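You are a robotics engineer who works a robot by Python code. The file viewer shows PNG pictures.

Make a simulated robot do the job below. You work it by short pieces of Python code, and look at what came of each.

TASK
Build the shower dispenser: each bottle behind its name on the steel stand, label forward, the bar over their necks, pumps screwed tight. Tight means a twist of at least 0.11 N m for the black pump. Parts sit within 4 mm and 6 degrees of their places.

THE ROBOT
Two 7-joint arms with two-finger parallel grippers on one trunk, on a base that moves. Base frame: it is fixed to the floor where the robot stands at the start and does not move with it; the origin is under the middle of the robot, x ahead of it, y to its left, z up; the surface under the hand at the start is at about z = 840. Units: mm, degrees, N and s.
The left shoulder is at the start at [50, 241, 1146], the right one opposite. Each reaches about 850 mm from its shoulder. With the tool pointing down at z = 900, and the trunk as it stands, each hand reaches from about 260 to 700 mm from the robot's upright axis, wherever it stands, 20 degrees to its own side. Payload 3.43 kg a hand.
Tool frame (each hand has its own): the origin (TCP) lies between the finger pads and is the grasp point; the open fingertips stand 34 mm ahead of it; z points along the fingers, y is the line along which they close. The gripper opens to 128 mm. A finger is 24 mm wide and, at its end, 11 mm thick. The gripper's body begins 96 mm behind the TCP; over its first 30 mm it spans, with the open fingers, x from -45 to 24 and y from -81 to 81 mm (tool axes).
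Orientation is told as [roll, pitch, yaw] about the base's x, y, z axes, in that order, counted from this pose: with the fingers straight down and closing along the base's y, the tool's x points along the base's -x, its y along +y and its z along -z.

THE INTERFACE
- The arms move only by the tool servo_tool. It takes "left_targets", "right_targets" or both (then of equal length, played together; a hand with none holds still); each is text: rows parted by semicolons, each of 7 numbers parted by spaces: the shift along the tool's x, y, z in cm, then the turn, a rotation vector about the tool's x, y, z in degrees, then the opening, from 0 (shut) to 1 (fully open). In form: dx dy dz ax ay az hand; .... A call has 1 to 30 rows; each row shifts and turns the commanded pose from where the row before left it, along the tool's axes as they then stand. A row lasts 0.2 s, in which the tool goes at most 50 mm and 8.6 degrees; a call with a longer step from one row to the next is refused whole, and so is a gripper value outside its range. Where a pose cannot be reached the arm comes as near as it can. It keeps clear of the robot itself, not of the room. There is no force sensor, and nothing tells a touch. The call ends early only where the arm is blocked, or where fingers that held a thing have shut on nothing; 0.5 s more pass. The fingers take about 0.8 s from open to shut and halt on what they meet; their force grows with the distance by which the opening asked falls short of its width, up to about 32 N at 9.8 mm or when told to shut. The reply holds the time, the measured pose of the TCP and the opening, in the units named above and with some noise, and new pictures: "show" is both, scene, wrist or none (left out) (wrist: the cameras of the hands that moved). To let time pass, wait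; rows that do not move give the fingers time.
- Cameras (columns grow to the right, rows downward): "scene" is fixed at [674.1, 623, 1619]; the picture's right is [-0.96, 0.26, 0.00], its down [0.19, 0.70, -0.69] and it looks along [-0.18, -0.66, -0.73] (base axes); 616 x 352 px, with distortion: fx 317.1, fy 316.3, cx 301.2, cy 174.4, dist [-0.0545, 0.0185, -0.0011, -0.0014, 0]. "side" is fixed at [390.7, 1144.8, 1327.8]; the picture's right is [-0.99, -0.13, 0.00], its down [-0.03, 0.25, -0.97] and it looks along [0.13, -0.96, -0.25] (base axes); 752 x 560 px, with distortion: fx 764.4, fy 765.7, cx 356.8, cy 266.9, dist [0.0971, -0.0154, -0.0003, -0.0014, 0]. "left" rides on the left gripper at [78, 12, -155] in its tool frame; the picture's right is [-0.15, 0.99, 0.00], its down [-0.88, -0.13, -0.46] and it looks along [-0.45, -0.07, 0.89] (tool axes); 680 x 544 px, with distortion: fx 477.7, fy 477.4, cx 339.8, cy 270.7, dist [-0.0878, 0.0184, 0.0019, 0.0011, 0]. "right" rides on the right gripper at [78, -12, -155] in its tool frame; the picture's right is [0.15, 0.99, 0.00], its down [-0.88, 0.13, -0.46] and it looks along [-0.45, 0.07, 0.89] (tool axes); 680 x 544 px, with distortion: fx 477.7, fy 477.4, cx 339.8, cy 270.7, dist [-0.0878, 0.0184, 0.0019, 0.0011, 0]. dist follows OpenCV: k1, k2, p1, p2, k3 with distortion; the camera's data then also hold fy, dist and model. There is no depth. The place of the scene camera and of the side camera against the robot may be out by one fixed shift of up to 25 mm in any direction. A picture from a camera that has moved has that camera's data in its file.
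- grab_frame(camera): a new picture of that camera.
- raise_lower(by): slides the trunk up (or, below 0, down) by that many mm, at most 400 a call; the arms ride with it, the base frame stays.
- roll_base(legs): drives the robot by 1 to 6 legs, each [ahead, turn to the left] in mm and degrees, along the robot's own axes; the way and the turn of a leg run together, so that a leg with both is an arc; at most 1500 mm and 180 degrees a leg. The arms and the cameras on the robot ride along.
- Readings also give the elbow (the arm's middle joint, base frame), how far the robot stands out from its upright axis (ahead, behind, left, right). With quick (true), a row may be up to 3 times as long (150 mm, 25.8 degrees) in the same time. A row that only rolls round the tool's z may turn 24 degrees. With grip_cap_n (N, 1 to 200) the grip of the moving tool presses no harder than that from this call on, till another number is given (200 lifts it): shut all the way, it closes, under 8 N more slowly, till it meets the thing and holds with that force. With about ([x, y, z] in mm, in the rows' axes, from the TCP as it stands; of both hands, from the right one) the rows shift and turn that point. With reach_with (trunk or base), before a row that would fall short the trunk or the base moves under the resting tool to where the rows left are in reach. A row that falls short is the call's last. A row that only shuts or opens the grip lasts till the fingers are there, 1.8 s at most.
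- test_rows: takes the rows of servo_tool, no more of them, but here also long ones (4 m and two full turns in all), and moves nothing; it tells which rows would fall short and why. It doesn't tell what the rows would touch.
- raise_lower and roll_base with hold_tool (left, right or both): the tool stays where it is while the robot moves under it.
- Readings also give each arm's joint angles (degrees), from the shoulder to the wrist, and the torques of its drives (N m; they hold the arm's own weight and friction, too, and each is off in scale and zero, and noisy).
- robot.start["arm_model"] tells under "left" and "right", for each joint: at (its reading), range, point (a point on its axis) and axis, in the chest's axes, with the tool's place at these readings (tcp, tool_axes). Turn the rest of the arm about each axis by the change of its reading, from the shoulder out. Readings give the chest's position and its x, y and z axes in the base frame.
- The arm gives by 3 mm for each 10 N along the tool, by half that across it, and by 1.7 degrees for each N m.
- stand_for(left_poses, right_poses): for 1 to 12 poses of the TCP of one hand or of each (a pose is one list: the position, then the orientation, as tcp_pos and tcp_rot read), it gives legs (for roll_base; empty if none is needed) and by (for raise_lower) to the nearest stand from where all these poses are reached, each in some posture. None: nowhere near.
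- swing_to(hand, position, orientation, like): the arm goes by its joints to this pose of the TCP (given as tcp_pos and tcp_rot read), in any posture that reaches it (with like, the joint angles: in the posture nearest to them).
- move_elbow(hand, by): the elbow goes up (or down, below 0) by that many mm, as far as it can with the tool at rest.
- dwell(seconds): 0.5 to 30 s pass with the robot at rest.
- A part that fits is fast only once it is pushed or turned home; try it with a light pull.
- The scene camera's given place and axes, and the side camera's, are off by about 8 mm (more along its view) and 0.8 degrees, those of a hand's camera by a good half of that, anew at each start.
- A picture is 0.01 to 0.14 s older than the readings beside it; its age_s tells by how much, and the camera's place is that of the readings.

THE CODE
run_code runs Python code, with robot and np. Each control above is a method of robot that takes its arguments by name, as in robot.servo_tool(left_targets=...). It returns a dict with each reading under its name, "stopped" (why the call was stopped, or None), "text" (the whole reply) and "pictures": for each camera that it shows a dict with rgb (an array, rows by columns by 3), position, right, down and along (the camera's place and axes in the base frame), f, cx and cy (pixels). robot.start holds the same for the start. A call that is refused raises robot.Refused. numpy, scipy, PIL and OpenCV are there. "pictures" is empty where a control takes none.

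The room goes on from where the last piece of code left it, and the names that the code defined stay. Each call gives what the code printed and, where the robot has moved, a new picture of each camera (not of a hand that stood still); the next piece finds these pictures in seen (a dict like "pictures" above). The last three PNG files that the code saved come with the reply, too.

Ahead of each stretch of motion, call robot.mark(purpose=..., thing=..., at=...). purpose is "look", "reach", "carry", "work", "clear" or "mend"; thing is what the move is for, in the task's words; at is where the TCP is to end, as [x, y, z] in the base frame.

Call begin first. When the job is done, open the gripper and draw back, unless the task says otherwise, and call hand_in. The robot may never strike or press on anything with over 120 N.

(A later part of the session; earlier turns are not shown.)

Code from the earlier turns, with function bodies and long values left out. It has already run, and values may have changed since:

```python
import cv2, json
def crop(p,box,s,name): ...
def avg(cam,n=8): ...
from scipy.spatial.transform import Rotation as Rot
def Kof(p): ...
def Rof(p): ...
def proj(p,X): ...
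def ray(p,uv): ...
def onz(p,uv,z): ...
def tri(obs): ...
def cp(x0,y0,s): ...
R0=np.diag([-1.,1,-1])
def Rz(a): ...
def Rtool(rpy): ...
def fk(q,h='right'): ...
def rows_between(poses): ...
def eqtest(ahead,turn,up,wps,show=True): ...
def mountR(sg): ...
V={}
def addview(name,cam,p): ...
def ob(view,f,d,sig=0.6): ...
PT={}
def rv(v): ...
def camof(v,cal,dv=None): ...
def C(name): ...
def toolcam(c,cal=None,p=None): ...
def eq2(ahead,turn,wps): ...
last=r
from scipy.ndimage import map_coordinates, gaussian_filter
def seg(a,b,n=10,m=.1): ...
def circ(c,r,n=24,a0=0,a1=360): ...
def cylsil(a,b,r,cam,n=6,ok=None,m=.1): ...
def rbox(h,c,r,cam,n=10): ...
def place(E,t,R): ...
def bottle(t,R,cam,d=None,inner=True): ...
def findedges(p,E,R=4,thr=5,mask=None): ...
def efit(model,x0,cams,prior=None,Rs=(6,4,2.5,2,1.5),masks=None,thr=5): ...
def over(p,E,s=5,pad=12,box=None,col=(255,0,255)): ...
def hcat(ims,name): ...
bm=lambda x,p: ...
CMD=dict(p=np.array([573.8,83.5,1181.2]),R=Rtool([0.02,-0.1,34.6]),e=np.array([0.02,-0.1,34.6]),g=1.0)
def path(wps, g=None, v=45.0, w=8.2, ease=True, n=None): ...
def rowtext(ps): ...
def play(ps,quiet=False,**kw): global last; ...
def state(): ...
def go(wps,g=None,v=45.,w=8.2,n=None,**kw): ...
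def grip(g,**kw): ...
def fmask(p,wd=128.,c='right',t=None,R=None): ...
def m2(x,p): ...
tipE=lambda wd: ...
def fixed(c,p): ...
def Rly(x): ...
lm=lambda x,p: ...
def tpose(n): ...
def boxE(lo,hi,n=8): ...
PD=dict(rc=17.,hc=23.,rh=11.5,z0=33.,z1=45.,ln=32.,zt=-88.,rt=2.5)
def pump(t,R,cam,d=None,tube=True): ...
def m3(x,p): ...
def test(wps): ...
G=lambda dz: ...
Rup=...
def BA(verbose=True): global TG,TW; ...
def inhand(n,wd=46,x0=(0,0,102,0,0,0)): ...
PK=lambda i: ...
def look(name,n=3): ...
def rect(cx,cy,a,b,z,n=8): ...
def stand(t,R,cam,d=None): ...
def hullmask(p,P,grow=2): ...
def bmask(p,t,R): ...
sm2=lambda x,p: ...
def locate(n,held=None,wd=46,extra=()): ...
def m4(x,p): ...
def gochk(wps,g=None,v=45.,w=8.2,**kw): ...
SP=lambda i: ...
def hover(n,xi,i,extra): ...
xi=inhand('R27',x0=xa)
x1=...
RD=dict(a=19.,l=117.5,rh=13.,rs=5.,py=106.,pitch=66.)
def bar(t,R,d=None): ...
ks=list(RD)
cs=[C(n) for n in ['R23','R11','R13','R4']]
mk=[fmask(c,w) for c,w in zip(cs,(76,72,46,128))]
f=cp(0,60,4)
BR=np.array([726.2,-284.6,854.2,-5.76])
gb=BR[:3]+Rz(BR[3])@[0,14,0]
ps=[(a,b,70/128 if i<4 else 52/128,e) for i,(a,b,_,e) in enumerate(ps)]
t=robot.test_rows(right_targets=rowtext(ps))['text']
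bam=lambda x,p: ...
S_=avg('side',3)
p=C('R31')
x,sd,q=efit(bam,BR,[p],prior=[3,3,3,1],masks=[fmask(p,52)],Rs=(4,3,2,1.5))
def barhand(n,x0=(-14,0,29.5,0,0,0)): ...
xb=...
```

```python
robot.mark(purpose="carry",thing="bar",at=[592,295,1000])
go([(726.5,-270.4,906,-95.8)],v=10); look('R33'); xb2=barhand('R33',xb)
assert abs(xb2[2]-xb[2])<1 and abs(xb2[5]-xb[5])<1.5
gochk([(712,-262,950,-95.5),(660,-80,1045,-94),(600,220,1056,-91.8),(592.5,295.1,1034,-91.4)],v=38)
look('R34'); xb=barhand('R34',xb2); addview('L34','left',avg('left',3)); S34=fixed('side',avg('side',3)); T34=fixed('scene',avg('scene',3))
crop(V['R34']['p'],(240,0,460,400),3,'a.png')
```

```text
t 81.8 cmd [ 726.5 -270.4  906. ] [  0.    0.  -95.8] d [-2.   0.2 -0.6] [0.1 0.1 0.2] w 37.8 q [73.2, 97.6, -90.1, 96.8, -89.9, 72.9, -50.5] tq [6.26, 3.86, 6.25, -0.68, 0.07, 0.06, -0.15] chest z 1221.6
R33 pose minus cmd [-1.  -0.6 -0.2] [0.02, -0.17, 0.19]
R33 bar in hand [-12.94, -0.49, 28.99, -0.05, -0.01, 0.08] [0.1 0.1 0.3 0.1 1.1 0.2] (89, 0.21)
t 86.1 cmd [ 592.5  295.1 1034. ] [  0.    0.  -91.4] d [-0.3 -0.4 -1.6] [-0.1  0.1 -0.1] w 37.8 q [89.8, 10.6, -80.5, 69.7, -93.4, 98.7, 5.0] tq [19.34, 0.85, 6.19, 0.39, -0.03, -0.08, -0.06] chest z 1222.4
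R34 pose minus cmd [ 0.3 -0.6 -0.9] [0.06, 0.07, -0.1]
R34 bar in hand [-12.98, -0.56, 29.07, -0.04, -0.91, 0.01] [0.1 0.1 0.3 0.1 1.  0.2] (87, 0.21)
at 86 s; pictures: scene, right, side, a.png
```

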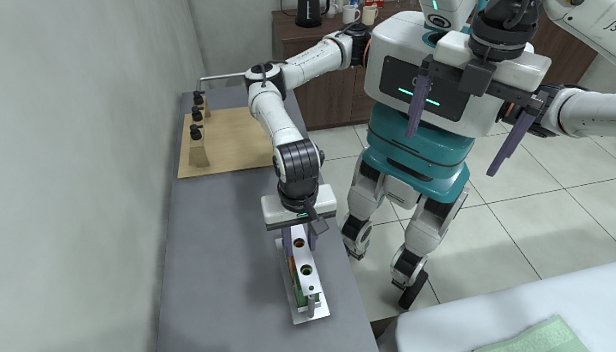

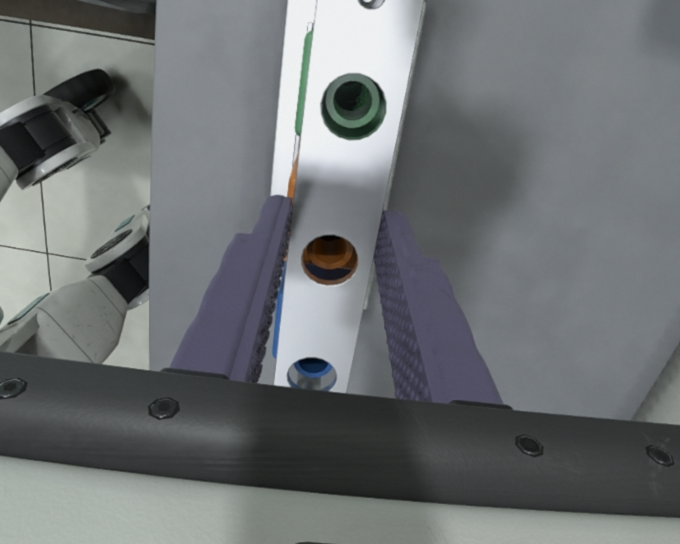

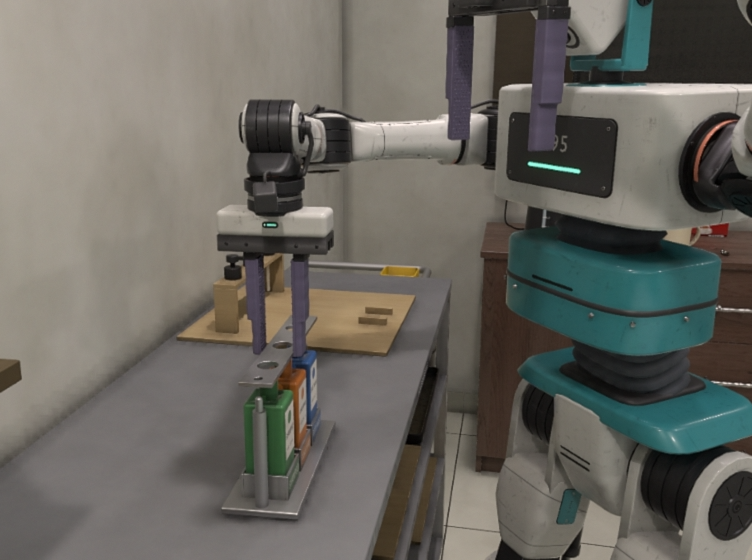

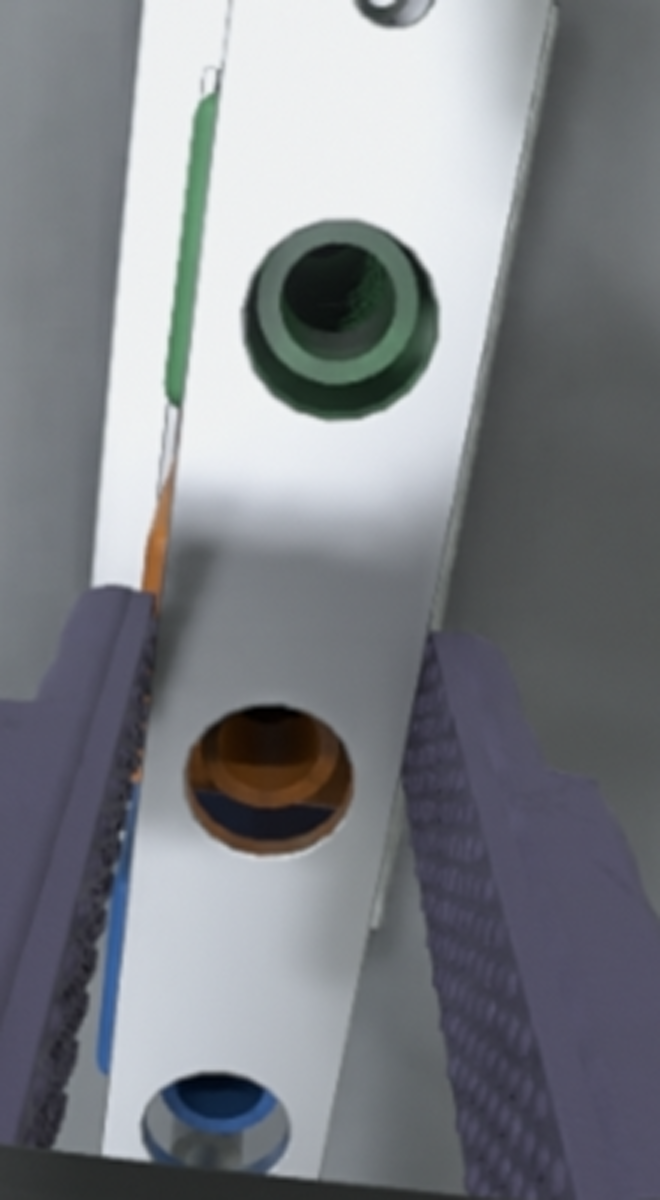

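```python
p=C('R34'); t_,R_=tpose('R34'); bt=t_+R_@xb[:3]; bR=R_@R0@Rup([0,0,0,xb[3],0,xb[5]])@Rz(90)
print('bar',bt,Rot.from_matrix(bR).as_euler('xyz',degrees=True))
neck=lambda x,p:np.vstack([circ(x[:3],10.85,36),circ(x[:3],7.78,36)])
Es=[]
for i in (1,2,3):
    h=bt+bR@[0,66*(i-2),0]; mk=~(hullmask(p,circ(h,11.6)[:,:3],0)&hullmask(p,circ(h-[0,0,4.8],11.9)[:,:3],0))
    x,sd,q=efit(neck,[*SP(i)[:2],990.7],[p],prior=[2,2,.3],masks=[mk],Rs=(3,2.5,2,1.5),thr=3); print(i,'hole',h,'neck',x,'diff',x-h,q); Es.append(neck(x,p))
print('pin L',onz(p,cp(240,0,3)(387,-1),981),'hole',bt+bR@[0,106,0],'known',PT['postL'],'| hole R',bt+bR@[0,-106,0],PT['postR'])
for c in [S34,T34,C('L34')]:
    print(efit(bam,[*bt,-1.45],[c],prior=[1,1,.5,.3],masks=[fmask(c,128,'left') if c['f']==477.7 else None],Rs=(2,1.5,1.5)))
hcat([over(p,np.vstack(Es),3)],'a.png')
```

```text
bar [ 591.9  281.6 1004. ] [ 0.1  0.1 -1.5]
1 hole [ 590.1  215.6 1003.9] neck [590.3 215.3 990.7] diff [  0.2  -0.3 -13.2] (31, 0.06)
2 hole [ 591.9  281.6 1004. ] neck [591.7 281.5 990.7] diff [ -0.2  -0.1 -13.3] (39, 0.13)
3 hole [ 593.7  347.6 1004.1] neck [593.6 348.4 990.8] diff [ -0.    0.9 -13.3] (59, 0.15)
pin L [595.4 387.1 981. ] hole [ 594.7  387.5 1004.1] known [594.4 387.8 981. ] | hole R [ 589.   175.6 1003.9] [589.6 176.5 980.9]
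(array([ 592.1,  282.3, 1003.7,   -1.4]), array([0.3, 0.8, 0.3, 0.1]), (126, 0.34))
(array([ 592.3,  281.9, 1004. ,   -1.5]), array([0.3, 0.3, 0.5, 0.2]), (137, 0.3))
(array([ 592.2,  280.9, 1005. ,   -1.6]), array([0.3, 0.1, 0.3, 0.1]), (106, 0.26))
at 86 s; pictures: a.png
```

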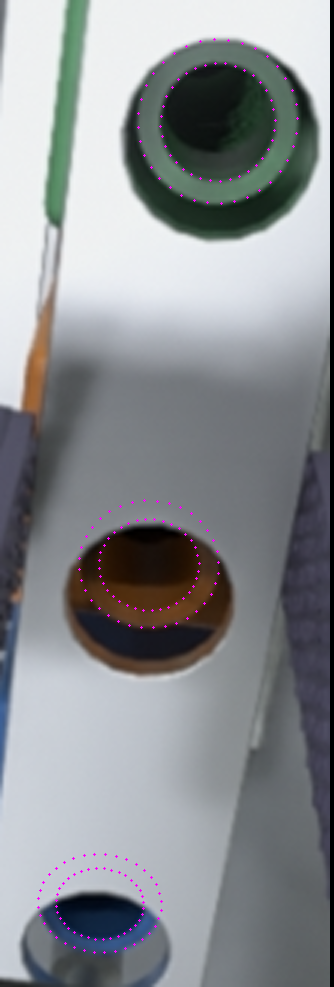

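```python
for n,z in [('R35',1020),('R36',1009),('R37',1000.2)]:
    go([(592.6,295.4,z,-91.4)],v=5); look(n); x1=barhand(n,xb)
    if abs(x1[2]-xb[2])>1 or abs(x1[5]-xb[5])>.8 or V[n]['t'][2]-z>1.8: print('halt'); break
```

```text
t 87.1 cmd [ 592.6  295.4 1020. ] [  0.    0.  -91.4] d [0.1 0.1 0.6] [-0.1  0.1 -0.1] w 37.8 q [88.6, 10.7, -81.2, 69.8, -94.2, 97.5, 5.0] tq [19.09, 0.09, 5.74, 0.28, 0.03, -0.02, -0.13] chest z 1222.4
R35 pose minus cmd [ 0.6 -0.7  0.6] [0.04, 0.13, -0.13]
R35 bar in hand [-12.91, -0.55, 28.92, -0.03, -0.62, 0.08] [0.1 0.1 0.3 0.1 1.  0.2] (89, 0.12)
t 88.2 cmd [ 592.6  295.4 1009. ] [  0.    0.  -91.4] d [ 0.3  0.9 -1. ] [-0.1  0.1 -0.1] w 37.8 q [87.6, 10.7, -81.8, 69.7, -94.8, 96.4, 4.9] tq [19.0, 0.59, 5.61, 0.4, 0.0, -0.06, -0.11] chest z 1222.4
R36 pose minus cmd [ 0.1 -0.  -0.7] [0.02, 0.1, -0.11]
R36 bar in hand [-12.8, -0.56, 28.7, -0.01, -0.12, 0.3] [0.1 0.1 0.3 0.1 1.1 0.3] (76, 0.18)
t 88.9 cmd [ 592.6  295.4 1000.2] [  0.    0.  -91.4] d [-0.2  1.1  0.1] [-0.1  0.1 -0.1] w 37.8 q [86.9, 10.8, -82.2, 70.0, -95.3, 95.7, 4.9] tq [18.61, 0.07, 5.22, 0.04, -0.08, 0.14, -0.1] chest z 1222.4
R37 pose minus cmd [ 0.5 -0.4 -0.1] [0.01, 0.09, -0.08]
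R37 bar in hand [-12.7, -0.57, 28.58, 0.01, -0.09, 0.27] [0.1 0.1 0.3 0.1 1.1 0.3] (71, 0.17)
at 89 s; pictures: scene, right, side
```

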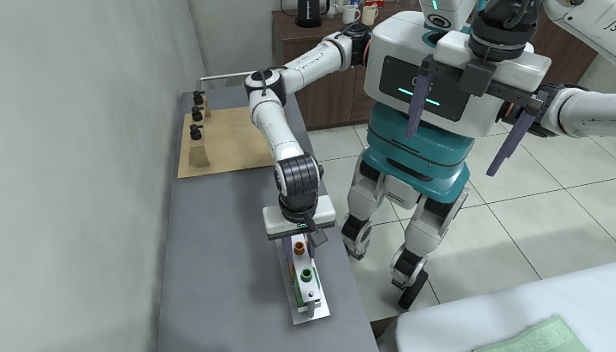

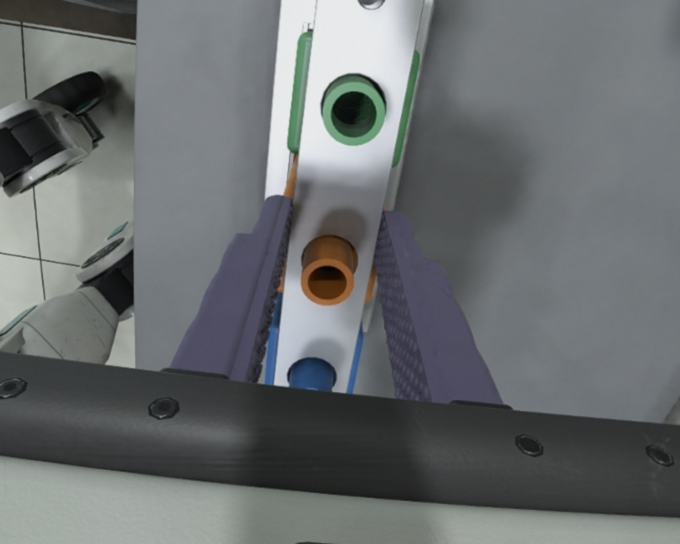

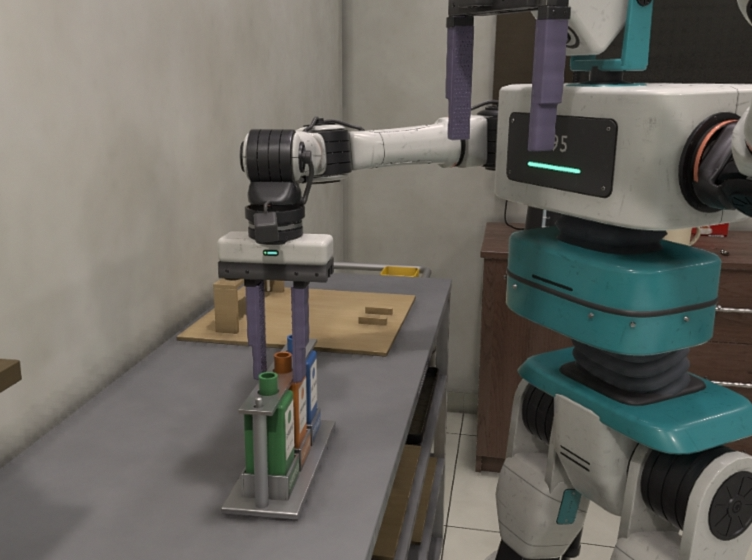

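```python
PD.update(rc=16.5,hc=23,rh=11.3,z0=32.5,z1=44,zt=-83,rt=2.5,ln=30,wn=4.5)
def pump(t,R,cam,d=None,tube=True):
    d=d or PD; c=R.T@(cam-t); a=np.degrees(np.arctan2(c[1],c[0]))
    o=[cylsil([0,0,0],[0,0,d['hc']],d['rc'],c,8),circ([0,0,0],d['rc'],14,a-70,a+80),cylsil([0,0,d['z0']],[0,0,d['z1']],d['rh'],c,4),circ([0,0,d['z1']-.5],d['rh'],14,a+100,a+270)]
    if tube: o.append(cylsil([0,0,d['zt']+3],[0,0,-40],d['rt'],c,10,m=0))
    return place(np.vstack(o),t,R)
def m3(x,p):
    d=dict(PD);d.update(rc=x[7],rh=x[8],z1=x[9])
    return np.vstack([pump(np.r_[x[2*i:2*i+2],x[6]],np.eye(3),p['position'],d) for i in range(3)])
vs=[('R4',128),('R23',76),('R30',52),('R10',46),('R2',128)]
cs=[C(n) for n,_ in vs]+[C('side'),C('scene')]; mk=[fmask(c,w) for c,(_,w) in zip(cs,vs)]+[None,None]
x,sd,q=efit(m3,[805.3,-220,796.8,-319,788.2,-417.8,944.3,16.5,11.3,44],cs,prior=[3]*6+[1,1,1,2],masks=mk,Rs=(5,4,3,2.5,2,2)); print(np.round(x,2).tolist(),sd,q); PX=x
hcat([over(cs[1],m3(x,cs[1]),4,box=(15,140,165,360)),over(cs[2],m3(x,cs[2]),3,box=(490,90,680,280)),over(cs[3],m3(x,cs[3]),3,box=(20,130,130,380))],'a.png')
p=C('R10'); d=ray(p,cp(0,60,4)(390,344)); print('tube tip',p['position']+d*np.linalg.norm(x[:2]-p['position'][:2])/np.linalg.norm(d[:2]),PT['rackFL'])
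print('nozzles',onz(C('R23'),(108,231),988)-[*x[4:6],0],onz(C('R30'),(597,204),988)-[*x[:2],0])
```

```text
[804.44, -221.17, 796.07, -319.8, 788.68, -420.2, 945.8, 16.63, 11.73, 43.87] [0.1 0.1 0.2 0.3 0.1 0.1 0.1 0.1 0.1 0.2] (620, 0.28)
tube tip [ 804.3 -221.3  862.1] [ 785.3 -174.   943.8]
nozzles [-29.7   2.  988. ] [-29.4   3.5 988. ]
at 89 s; pictures: a.png
```

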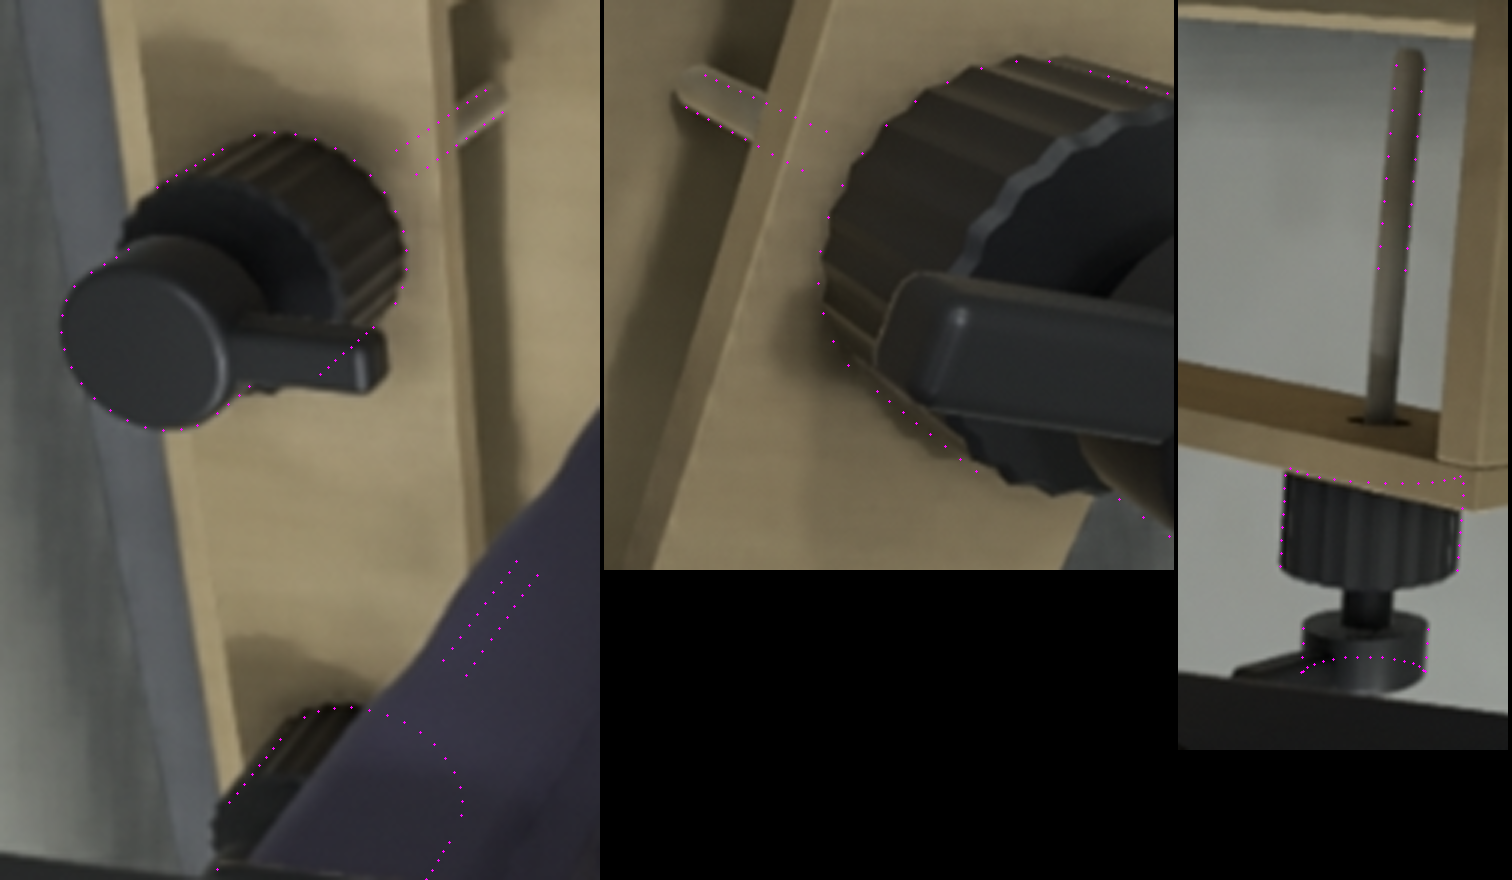

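```python
PD.update(rc=16.6,rh=11.7,z1=43.9)
PU={1:np.array([804.6,-221.1,945.2]),2:np.array([796.4,-320.4,945.2]),3:np.array([788.4,-420.,945.2])}
robot.mark(purpose="clear",thing="bar",at=[593,295,1000])
grip(54/128,quiet=True)
robot.mark(purpose="reach",thing="first pump",at=[805,-221,984])
gochk([(594,292,1040,-90),(690,80,1062,-52),(798,-205,1052,-9),(804.6,-220.9,1025,-5.5),(804.6,-220.9,995,-5.5)]); look('R38')
def pumptop(t,R,cam):
    d=PD; c=R.T@(cam-t); a=np.degrees(np.arctan2(c[1],c[0]))
    o=[cylsil([0,0,0],[0,0,d['hc']],d['rc'],c,8),circ([0,0,0],d['rc'],30,a-72,a+77),circ([0,0,d['hc']],d['rc'],6,a+90,a+125),circ([0,0,d['hc']],d['rc'],6,a-90,a-125),circ([0,0,d['z1']-.5],d['rh'],24,a+105,a+260)]
    return place(np.vstack(o),t,R)
def pumpfit(n,x0,wd,show=None,prior=(3,3,3),thr=4):
    p=C(n); m=lambda x,p:pumptop(np.array(x[:3]),np.eye(3),p['position'])
    x,sd,q=efit(m,x0,[p],prior=prior,masks=[fmask(p,wd+2)],Rs=(5,4,3,2,2),thr=thr); print(n,'pump',np.round(x,2).tolist(),sd,q,'minus tool',x-V[n]['t'])
    if show: hcat([over(p,m(x,p),4,pad=40)],show)
    return x
xp=pumpfit('R38',PU[1],54,'a.png')
```

```text
t 93.8 cmd [ 804.6 -220.9  995. ] [ 0.   0.  -5.5] d [-1.1 -0.2 -0.8] [ 0.2  0.  -0.2] w 54.0 q [78.0, 82.5, -74.7, 80.0, -92.0, 92.9, -142.4] tq [8.68, 3.26, 5.17, 0.25, 0.01, -0.09, -0.07] chest z 1222.4
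R38 pose minus cmd [-0.5 -0.3 -0.9] [0.17, -0.11, -0.2]
R38 pump [805.51, -220.9, 944.38] [0.2 0.1 0.4] (74, 0.43) minus tool [  1.4   0.3 -49.7]
at 94 s; pictures: scene, right, side, a.png
```

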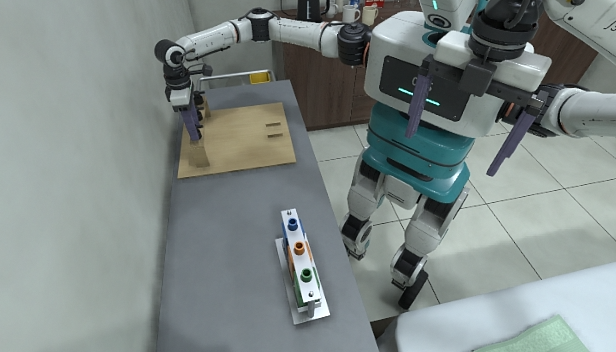

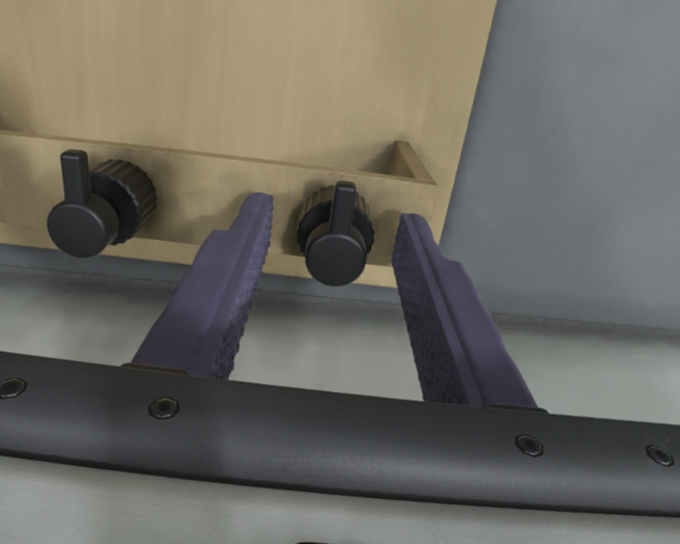

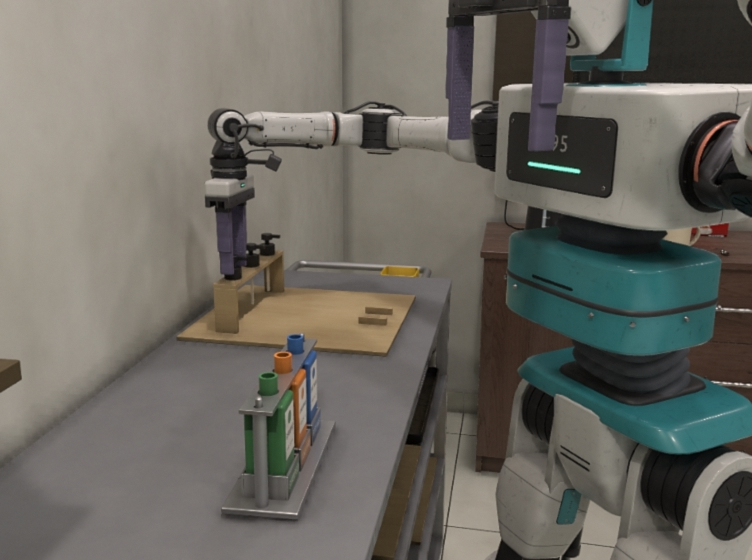

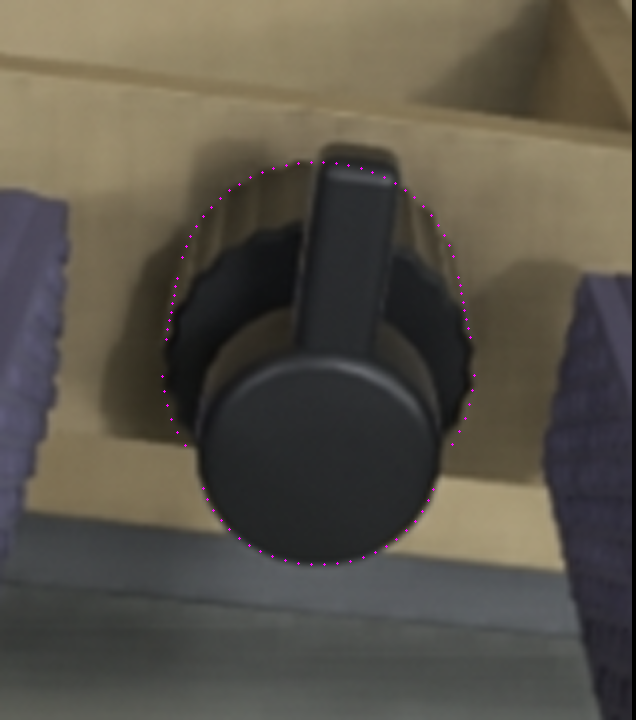

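```python
PU[2]=pumpfit('R38',PU[2],54,prior=(3,3,.5))
go([(805.7,-220.2,984.3,-5.4)],v=8); grip(0); look('R39')
def pumphand(n,x0=(0,-.5,39,0,0),show=None):
    p=toolcam('right',p=V[n]['p']); p.pop('sm',None)
    m=lambda x,p:pumptop(np.array(x[:3]),R0@rv([x[3],x[4],0]),p['position'])
    x,sd,q=efit(m,x0,[p],prior=[3,1,2,.3,.5],masks=[fmask(p,36)],Rs=(4,3,2,2),thr=4); print(n,'pump in hand',np.round(x,2).tolist(),q)
    if show: hcat([over(p,np.vstack([m(x,p),pump(np.array(x[:3]),R0@rv([x[3],x[4],0]),p['position'])[-20:]]),4,pad=30)],show)
    return x
xa=pumphand('R39')
robot.mark(purpose="carry",thing="first pump",at=[590,216,1020])
go([(805.7,-220.2,1004,-5.4)],v=10); look('R40'); xh=pumphand('R40',xa)
assert abs(xh[2]-xa[2])<1.5
gochk([(805.7,-220.2,1078,-5.4),(795,-185,1106,2),(680,90,1130,55),(596,208,1130,77),(590.3,215.8,1121,78)],v=38)
look('R41'); xh=pumphand('R41',xa,'a.png')
S41=fixed('side',avg('side',3)); addview('L41','left',avg('left',3))
hcat([over(S41,circ([590,216,990.7],10.85),6,box=(265,215,335,365)),over(C('L41'),circ([590,216,990.7],10.85),5,box=(40,230,210,430))],'b.png')
```

```text
R38 pump [796.63, -320.58, 944.98] [0.1 0.2 0.3] (66, 0.21) minus tool [ -7.5 -99.3 -49.1]
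t 94.5 cmd [ 805.7 -220.2  984.3] [ 0.   0.  -5.4] d [-1.2 -0.1 -0.5] [ 0.2  0.  -0.3] w 54.0 q [76.9, 82.1, -75.2, 79.5, -92.0, 91.3, -142.4] tq [8.78, 2.74, 5.19, -0.08, 0.04, -0.03, -0.08] chest z 1222.4
t 95.8 cmd [ 805.7 -220.2  984.3] [ 0.   0.  -5.4] d [-1.2  0.  -0.7] [ 0.2 -0.1  0.1] w 31.9 q [76.8, 82.1, -75.1, 79.5, -92.0, 91.3, -142.8] tq [9.15, 2.87, 5.16, -0.04, 0.06, 0.06, -0.09] chest z 1222.4
R39 pose minus cmd [-0.2  0.2 -0.1] [0.22, -0.15, 0.09]
R39 pump in hand [0.34, -0.39, 38.08, -0.02, -0.02] (54, 0.17)
t 96.6 cmd [ 805.7 -220.2 1004. ] [ 0.   0.  -5.4] d [-0.9  0.9  0.1] [ 0.2 -0.1  0.1] w 31.9 q [78.7, 82.0, -73.5, 79.5, -92.4, 94.7, -142.8] tq [8.83, 3.34, 5.33, 0.35, 0.13, -0.01, -0.07] chest z 1222.4
R40 pose minus cmd [-0.7  0.8  0.2] [0.2, -0.16, 0.12]
R40 pump in hand [0.43, -0.42, 37.89, -0.05, -0.09] (52, 0.11)
t 100.4 cmd [ 590.3  215.8 1121. ] [ 0.  0. 78.] d [-1.   0.  -0.4] [-0.1  0.2 -0.1] w 31.9 q [101.6, 24.0, -81.9, 85.7, -80.1, 103.6, -159.6] tq [15.8, 1.11, 5.35, -0.8, 0.09, -0.06, -0.16] chest z 1222.8
R41 pose minus cmd [-1.4 -0.1 -0.7] [-0.22, -0.05, -0.1]
R41 pump in hand [-0.02, -0.37, 38.64, -0.05, 0.13] (52, 0.18)
at 100 s; pictures: scene, right, side, a.png, b.png
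```

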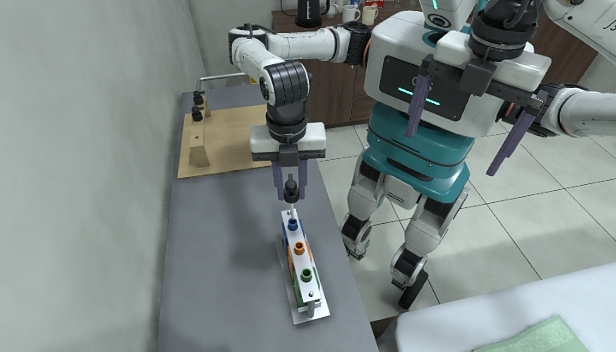

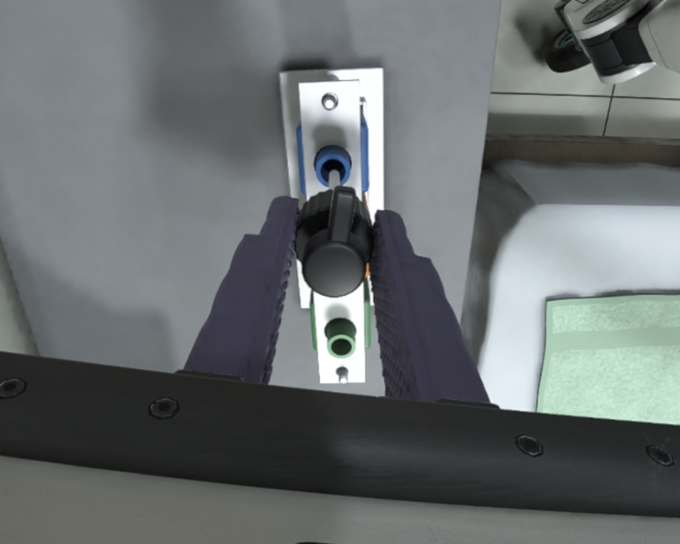

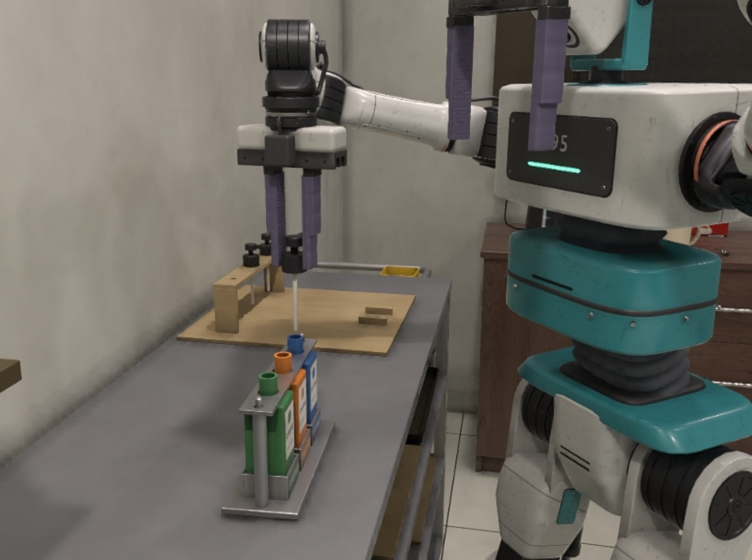

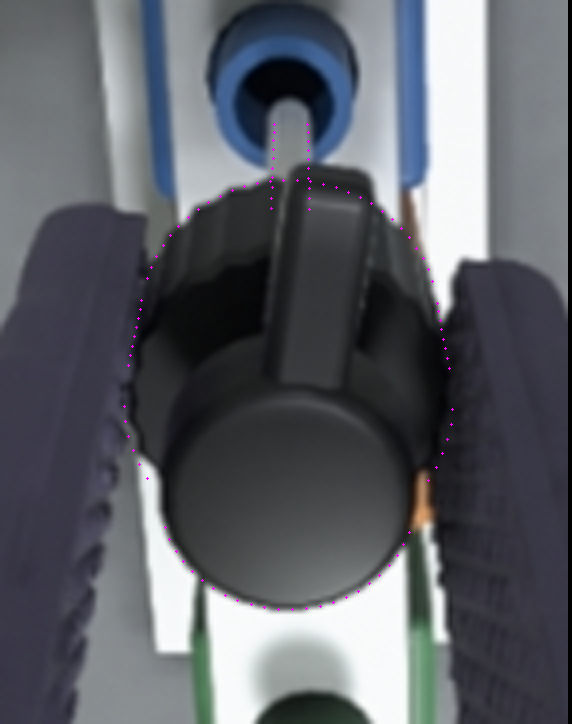

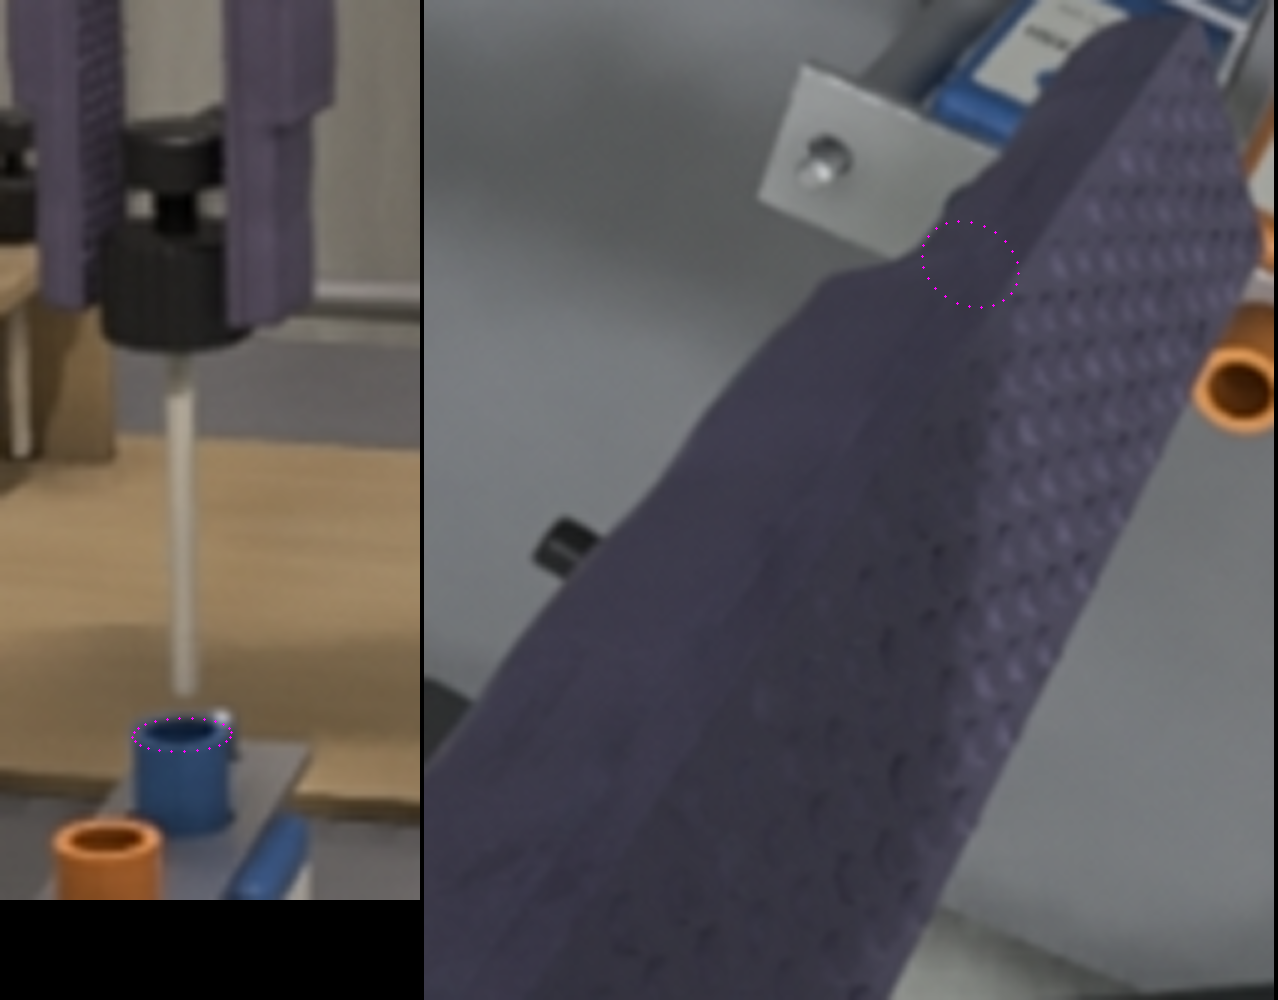

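```python
def neckfit(n,i,held=None,wd=34):
    p=C(n); t_,R_=tpose(n); mk=fmask(p,wd)
    if held is not None:
        pt=t_+R_@held[:3]; mk|=hullmask(p,np.vstack([circ(pt,3),circ(pt-[0,0,84],3)])[:,:3],1)|hullmask(p,np.vstack([circ(pt,17),circ(pt+[0,0,44],17)])[:,:3],3)
    x,sd,q=efit(neck,[*SP(i)[:2],990.7],[p],prior=[2,2,.3],masks=[mk],Rs=(3,2.5,2,1.5),thr=3); print(n,'neck',i,x,q); return x
nk=neckfit('R41',1,xh); neckfit('R41',3,xh); t_,R_=tpose('R41'); xh=np.array([0.25,-0.4,38.2,0,0]); pc=t_+R_@xh[:3]; print('pump',pc,'need',nk-pc)
d=(nk-pc)[:2]; assert np.linalg.norm(d)<3
cx,cy=CMD['p'][:2]+d
go([(cx,cy,1110,78),(cx,cy,1032,78)],v=20); T0=np.array(last['right_joint torques'])
for z in [1025,1021,1018]:
    go([(cx,cy,z,78)],v=4); dT=np.array(last['right_joint torques'])-T0
    if dT[0]<-1.6: print('contact'); break
look('R42'); pumphand('R42',xh); S42=fixed('side',avg('side',3))
hcat([over(S42,circ([590.3,215.5,990.7],10.85),8,box=(265,290,335,385))],'b.png')
```

```text
R41 neck 1 [590.5 215.  990.7] (57, 0.19)
R41 neck 3 [593.8 347.5 990.6] (69, 0.24)
pump [ 589.3  215.2 1082.1] need [  1.2  -0.2 -91.4]
t 102.0 cmd [ 591.5  215.6 1032. ] [ 0.  0. 78.] d [-1.1  2.1 -0.7] [ 0.   0.3 -0.1] w 31.9 q [93.8, 26.0, -87.2, 90.3, -86.6, 94.7, -158.7] tq [16.29, 0.79, 5.51, -0.33, 0.07, 0.03, -0.09] chest z 1223.2
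t 102.7 cmd [ 591.5  215.6 1025. ] [ 0.  0. 78.] d [-1.4  0.8 -0.6] [ 0.   0.3 -0.1] w 31.9 q [93.1, 26.2, -87.5, 90.7, -87.2, 94.0, -158.5] tq [16.44, 0.26, 5.58, -0.63, -0.04, -0.01, -0.1] chest z 1223.2
t 103.4 cmd [ 591.5  215.6 1021. ] [ 0.  0. 78.] d [-0.5  0.3 -0.5] [-0.1  0.1 -0.1] w 31.9 q [92.7, 26.3, -87.7, 90.7, -87.5, 93.6, -158.7] tq [16.13, 0.82, 5.88, -0.2, 0.06, 0.07, -0.05] chest z 1223.2
t 103.9 cmd [ 591.5  215.6 1018. ] [ 0.  0. 78.] d [-0.8  0.3  2. ] [-0.2  0.1 -0.1] w 31.9 q [92.6, 26.3, -87.7, 90.7, -87.7, 93.5, -158.7] tq [14.07, 0.1, 4.3, -0.63, 0.01, -0.19, -0.16] chest z 1223.3
contact
R42 pose minus cmd [-1.5  0.   2.3] [-0.1, -0.11, -0.1]
R42 pump in hand [0.11, -0.43, 38.4, -0.12, 0.12] (43, 0.17)
at 104 s; pictures: scene, right, side, b.png
```

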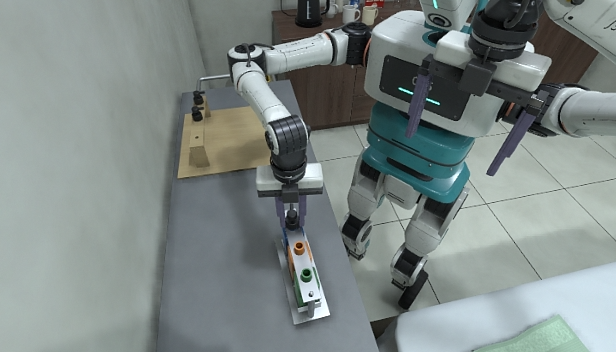

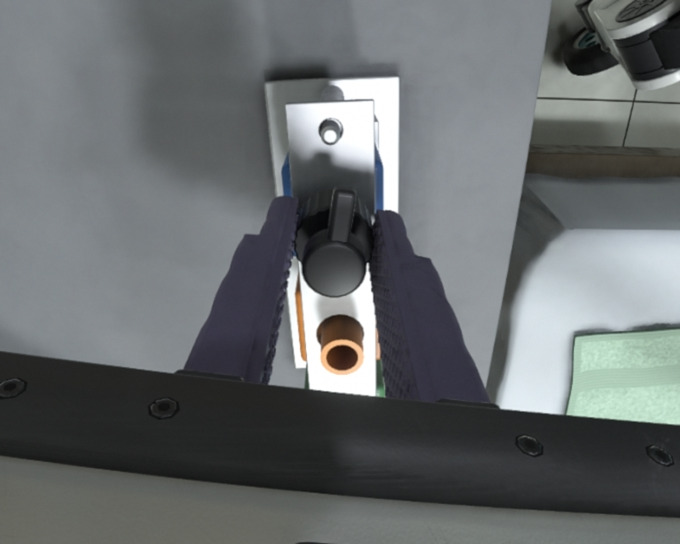

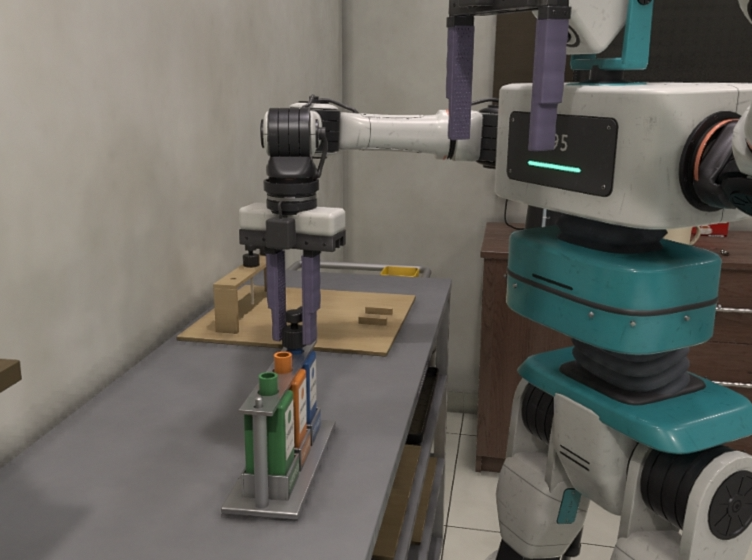

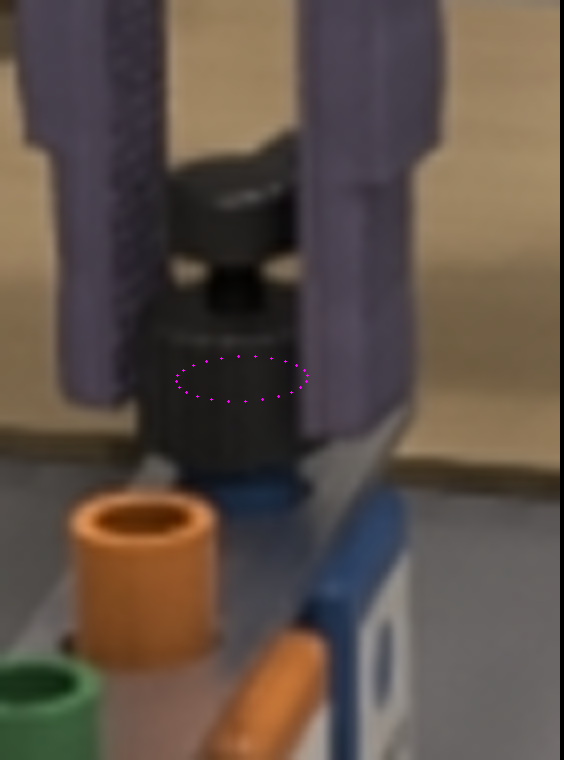

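```python
def fkz():
    p,R,_=fk(last['right_joint angles']); return (np.array(last['chest position'])+np.array(last['chest axes']).T@p)
def screw(deg,dz,step=16,g=None,**kw):
    n=max(1,int(np.ceil(abs(deg)/step))); p0=CMD['p'].copy(); y0=CMD['e'][2]; g=CMD['g'] if g is None else g
    ps=[(p0+[0,0,dz*(i+1)/n],Rtool([0,0,y0-deg*(i+1)/n]),g,np.array([0,0,y0-deg*(i+1)/n])) for i in range(n)]
    play(ps,**kw); print('   fk',fkz())
print('fk',fkz())
robot.mark(purpose="work",thing="first pump",at=[591,216,1014])
try: screw(96,-0.6)
except robot.Refused as e: print('refused',e)
look('R43'); pumphand('R43',xh)
BS=np.array([591.9,281.9,970.7,-1.45])
def barloc(n,pumps=(),wd=34):
    p=C(n); mk=fmask(p,wd)
    for i in (1,2,3):
        c=SP(i)[:2]; mk|=hullmask(p,np.vstack([circ([*c,970],18 if i in pumps else 13),circ([*c,1025 if i in pumps else 991],18 if i in pumps else 12)])[:,:3],2)
    for s in (1,-1): mk|=hullmask(p,np.vstack([circ(BS[:3]+Rz(BS[3])@[0,106*s,z],4) for z in (3,11)])[:,:3],1)
    x,sd,q=efit(bam,BS,[p],prior=[3,3,3,1],masks=[mk],Rs=(4,3,2,1.5)); print(n,'bar',np.round(x,2).tolist(),sd,q,'tool above bar',round(V[n]['t'][2]-x[2],1)); return x
barloc('R42',[1]);barloc('R43',[1])
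```

```text
fk [ 591.3  215.9 1020.1]
t 105.6 cmd [ 591.5  215.6 1017.4] [  0.   0. -18.] d [-1.   1.8  1.8] [ 0.  -0.2 -0.1] w 31.9 q [92.9, 26.3, -88.5, 90.8, -87.5, 92.8, -62.6] tq [14.68, 0.61, 4.37, -0.25, 0.11, -0.25, -0.04] chest z 1224.8
   fk [ 590.4  216.9 1019.3]
R43 pose minus cmd [-1.3  1.5  1.7] [-0.04, -0.17, -0.09]
R43 pump in hand [0.17, -0.4, 38.4, -0.06, -0.02] (52, 0.09)
R42 bar [592.07, 281.22, 970.92, -1.4] [0.1 0.2 1.2 0.1] (38, 0.16) tool above bar 49.4
R43 bar [591.6, 282.66, 971.53, -1.93] [0.3 0.3 0.9 0.1] (35, 0.12) tool above bar 47.6
at 106 s; pictures: scene, right, side
```

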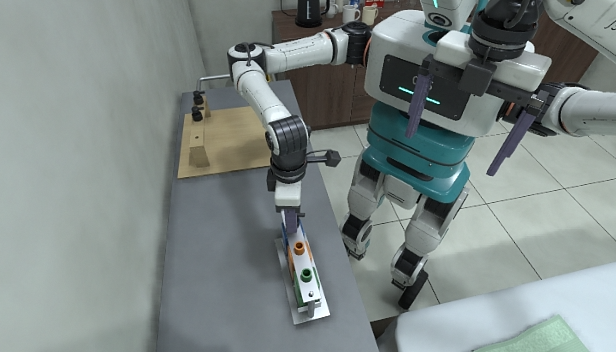

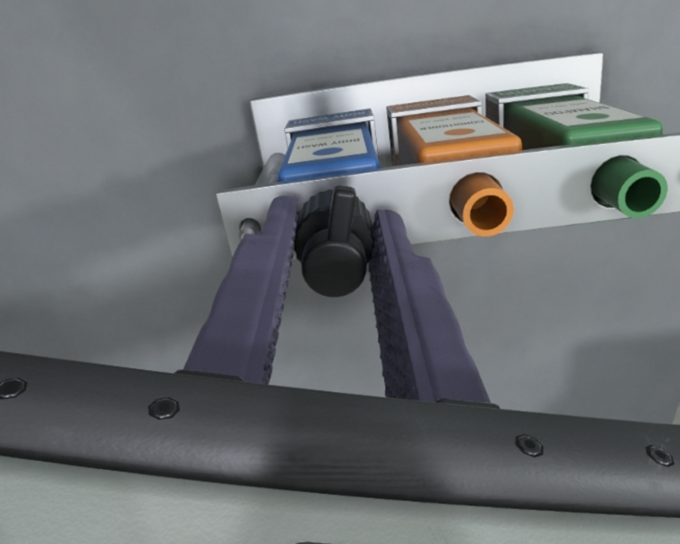

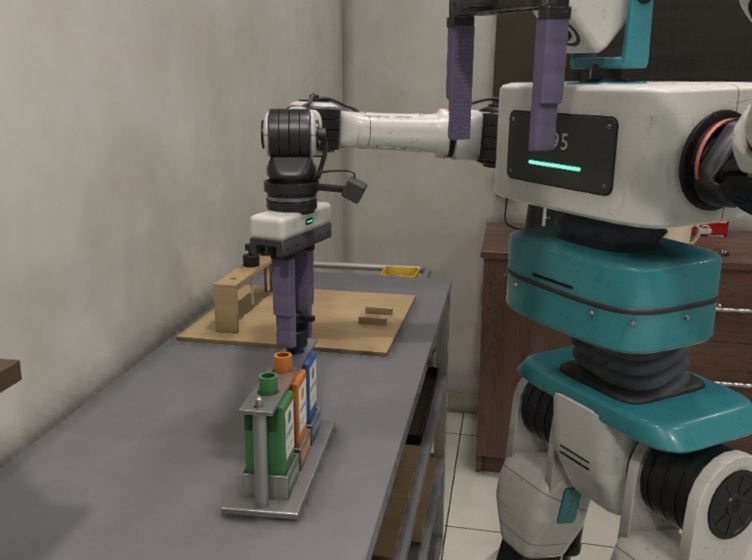

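```python
def gray(p): return cv2.cvtColor(p['rgb'],cv2.COLOR_RGB2GRAY).astype(np.float32)
def wristdz(Sref,Snew,xy,z):
    c=C('side'); u,v=proj(c,[*xy,z+236])[0]; u=int(u);v=int(v); box=(slice(v-30,v+42),slice(u-30,u+26))
    W=np.array([[1,0,u-30],[0,1,v-30]],np.float32)
    _,W=cv2.findTransformECC(gray(Sref)[box].copy(),gray(Snew),W,cv2.MOTION_TRANSLATION,(3,100,1e-6),None,3)
    k=proj(c,[*xy,z+237])[0,1]-proj(c,[*xy,z+236])[0,1]
    return round(float((W[1,2]-(v-30))/k),2)
def nozzle(n,xh):
    # angle of the spout in the hand, from the picture unwrapped about the head's axis
    p=toolcam('right',p=V[n]['p']); g=gray(p); a=np.radians(np.arange(-70,70.1,.5)); best=[]
    for th in a:
        e=np.array([np.cos(th),np.sin(th),0]); w=np.array([-e[1],e[0],0]); s=0
        for sg in (1,-1):
            v=[]
            for o in (2.6,5.2):
                uv=proj(p,[xh[:3]+[0,0,-42.5]+r*e+sg*o*w for r in np.arange(14,30,1.)]); v.append(map_coordinates(g,[uv[:,1],uv[:,0]],order=1))
            s+=np.minimum(abs(v[0]-v[1]),12).sum()
        best.append(s)
    return np.degrees(a[np.argmax(gaussian_filter(np.array(best),3))])
NV=[43]
def step(deg,dz,Sref,i,step_=16,**kw):
    screw(deg,dz,step_,**kw); NV[0]+=1; n='R%d'%NV[0]; look(n,2); S_=avg('side',2)
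    print('   sunk',wristdz(Sref,S_,SP(i)[:2],1019),'spout in hand',nozzle(n,xh))
print(wristdz(S42,avg('side',3),SP(1)[:2],1019),nozzle('R42',xh),nozzle('R43',xh))
step(72,-0.6,S42,1,18,grip_cap_n=12)
```

```text
-0.71 -3.0000000000000004 3.5
t 106.7 cmd [ 591.5  215.6 1016.8] [  0.   0. -90.] d [-0.5  1.1  2.4] [0.1 0.  0. ] w 32.4 q [94.8, 26.3, -90.7, 90.8, -85.9, 91.4, 9.2] tq [14.95, 0.19, 4.15, -0.27, 0.06, -0.23, -0.06] chest z 1222.4
   fk [ 590.4  216.1 1019. ]
R44 pose minus cmd [-0.3  0.3  2.3] [-0.04, -0.11, -0.03]
   sunk -1.98 spout in hand 0.5
at 107 s; pictures: scene, right, side
```

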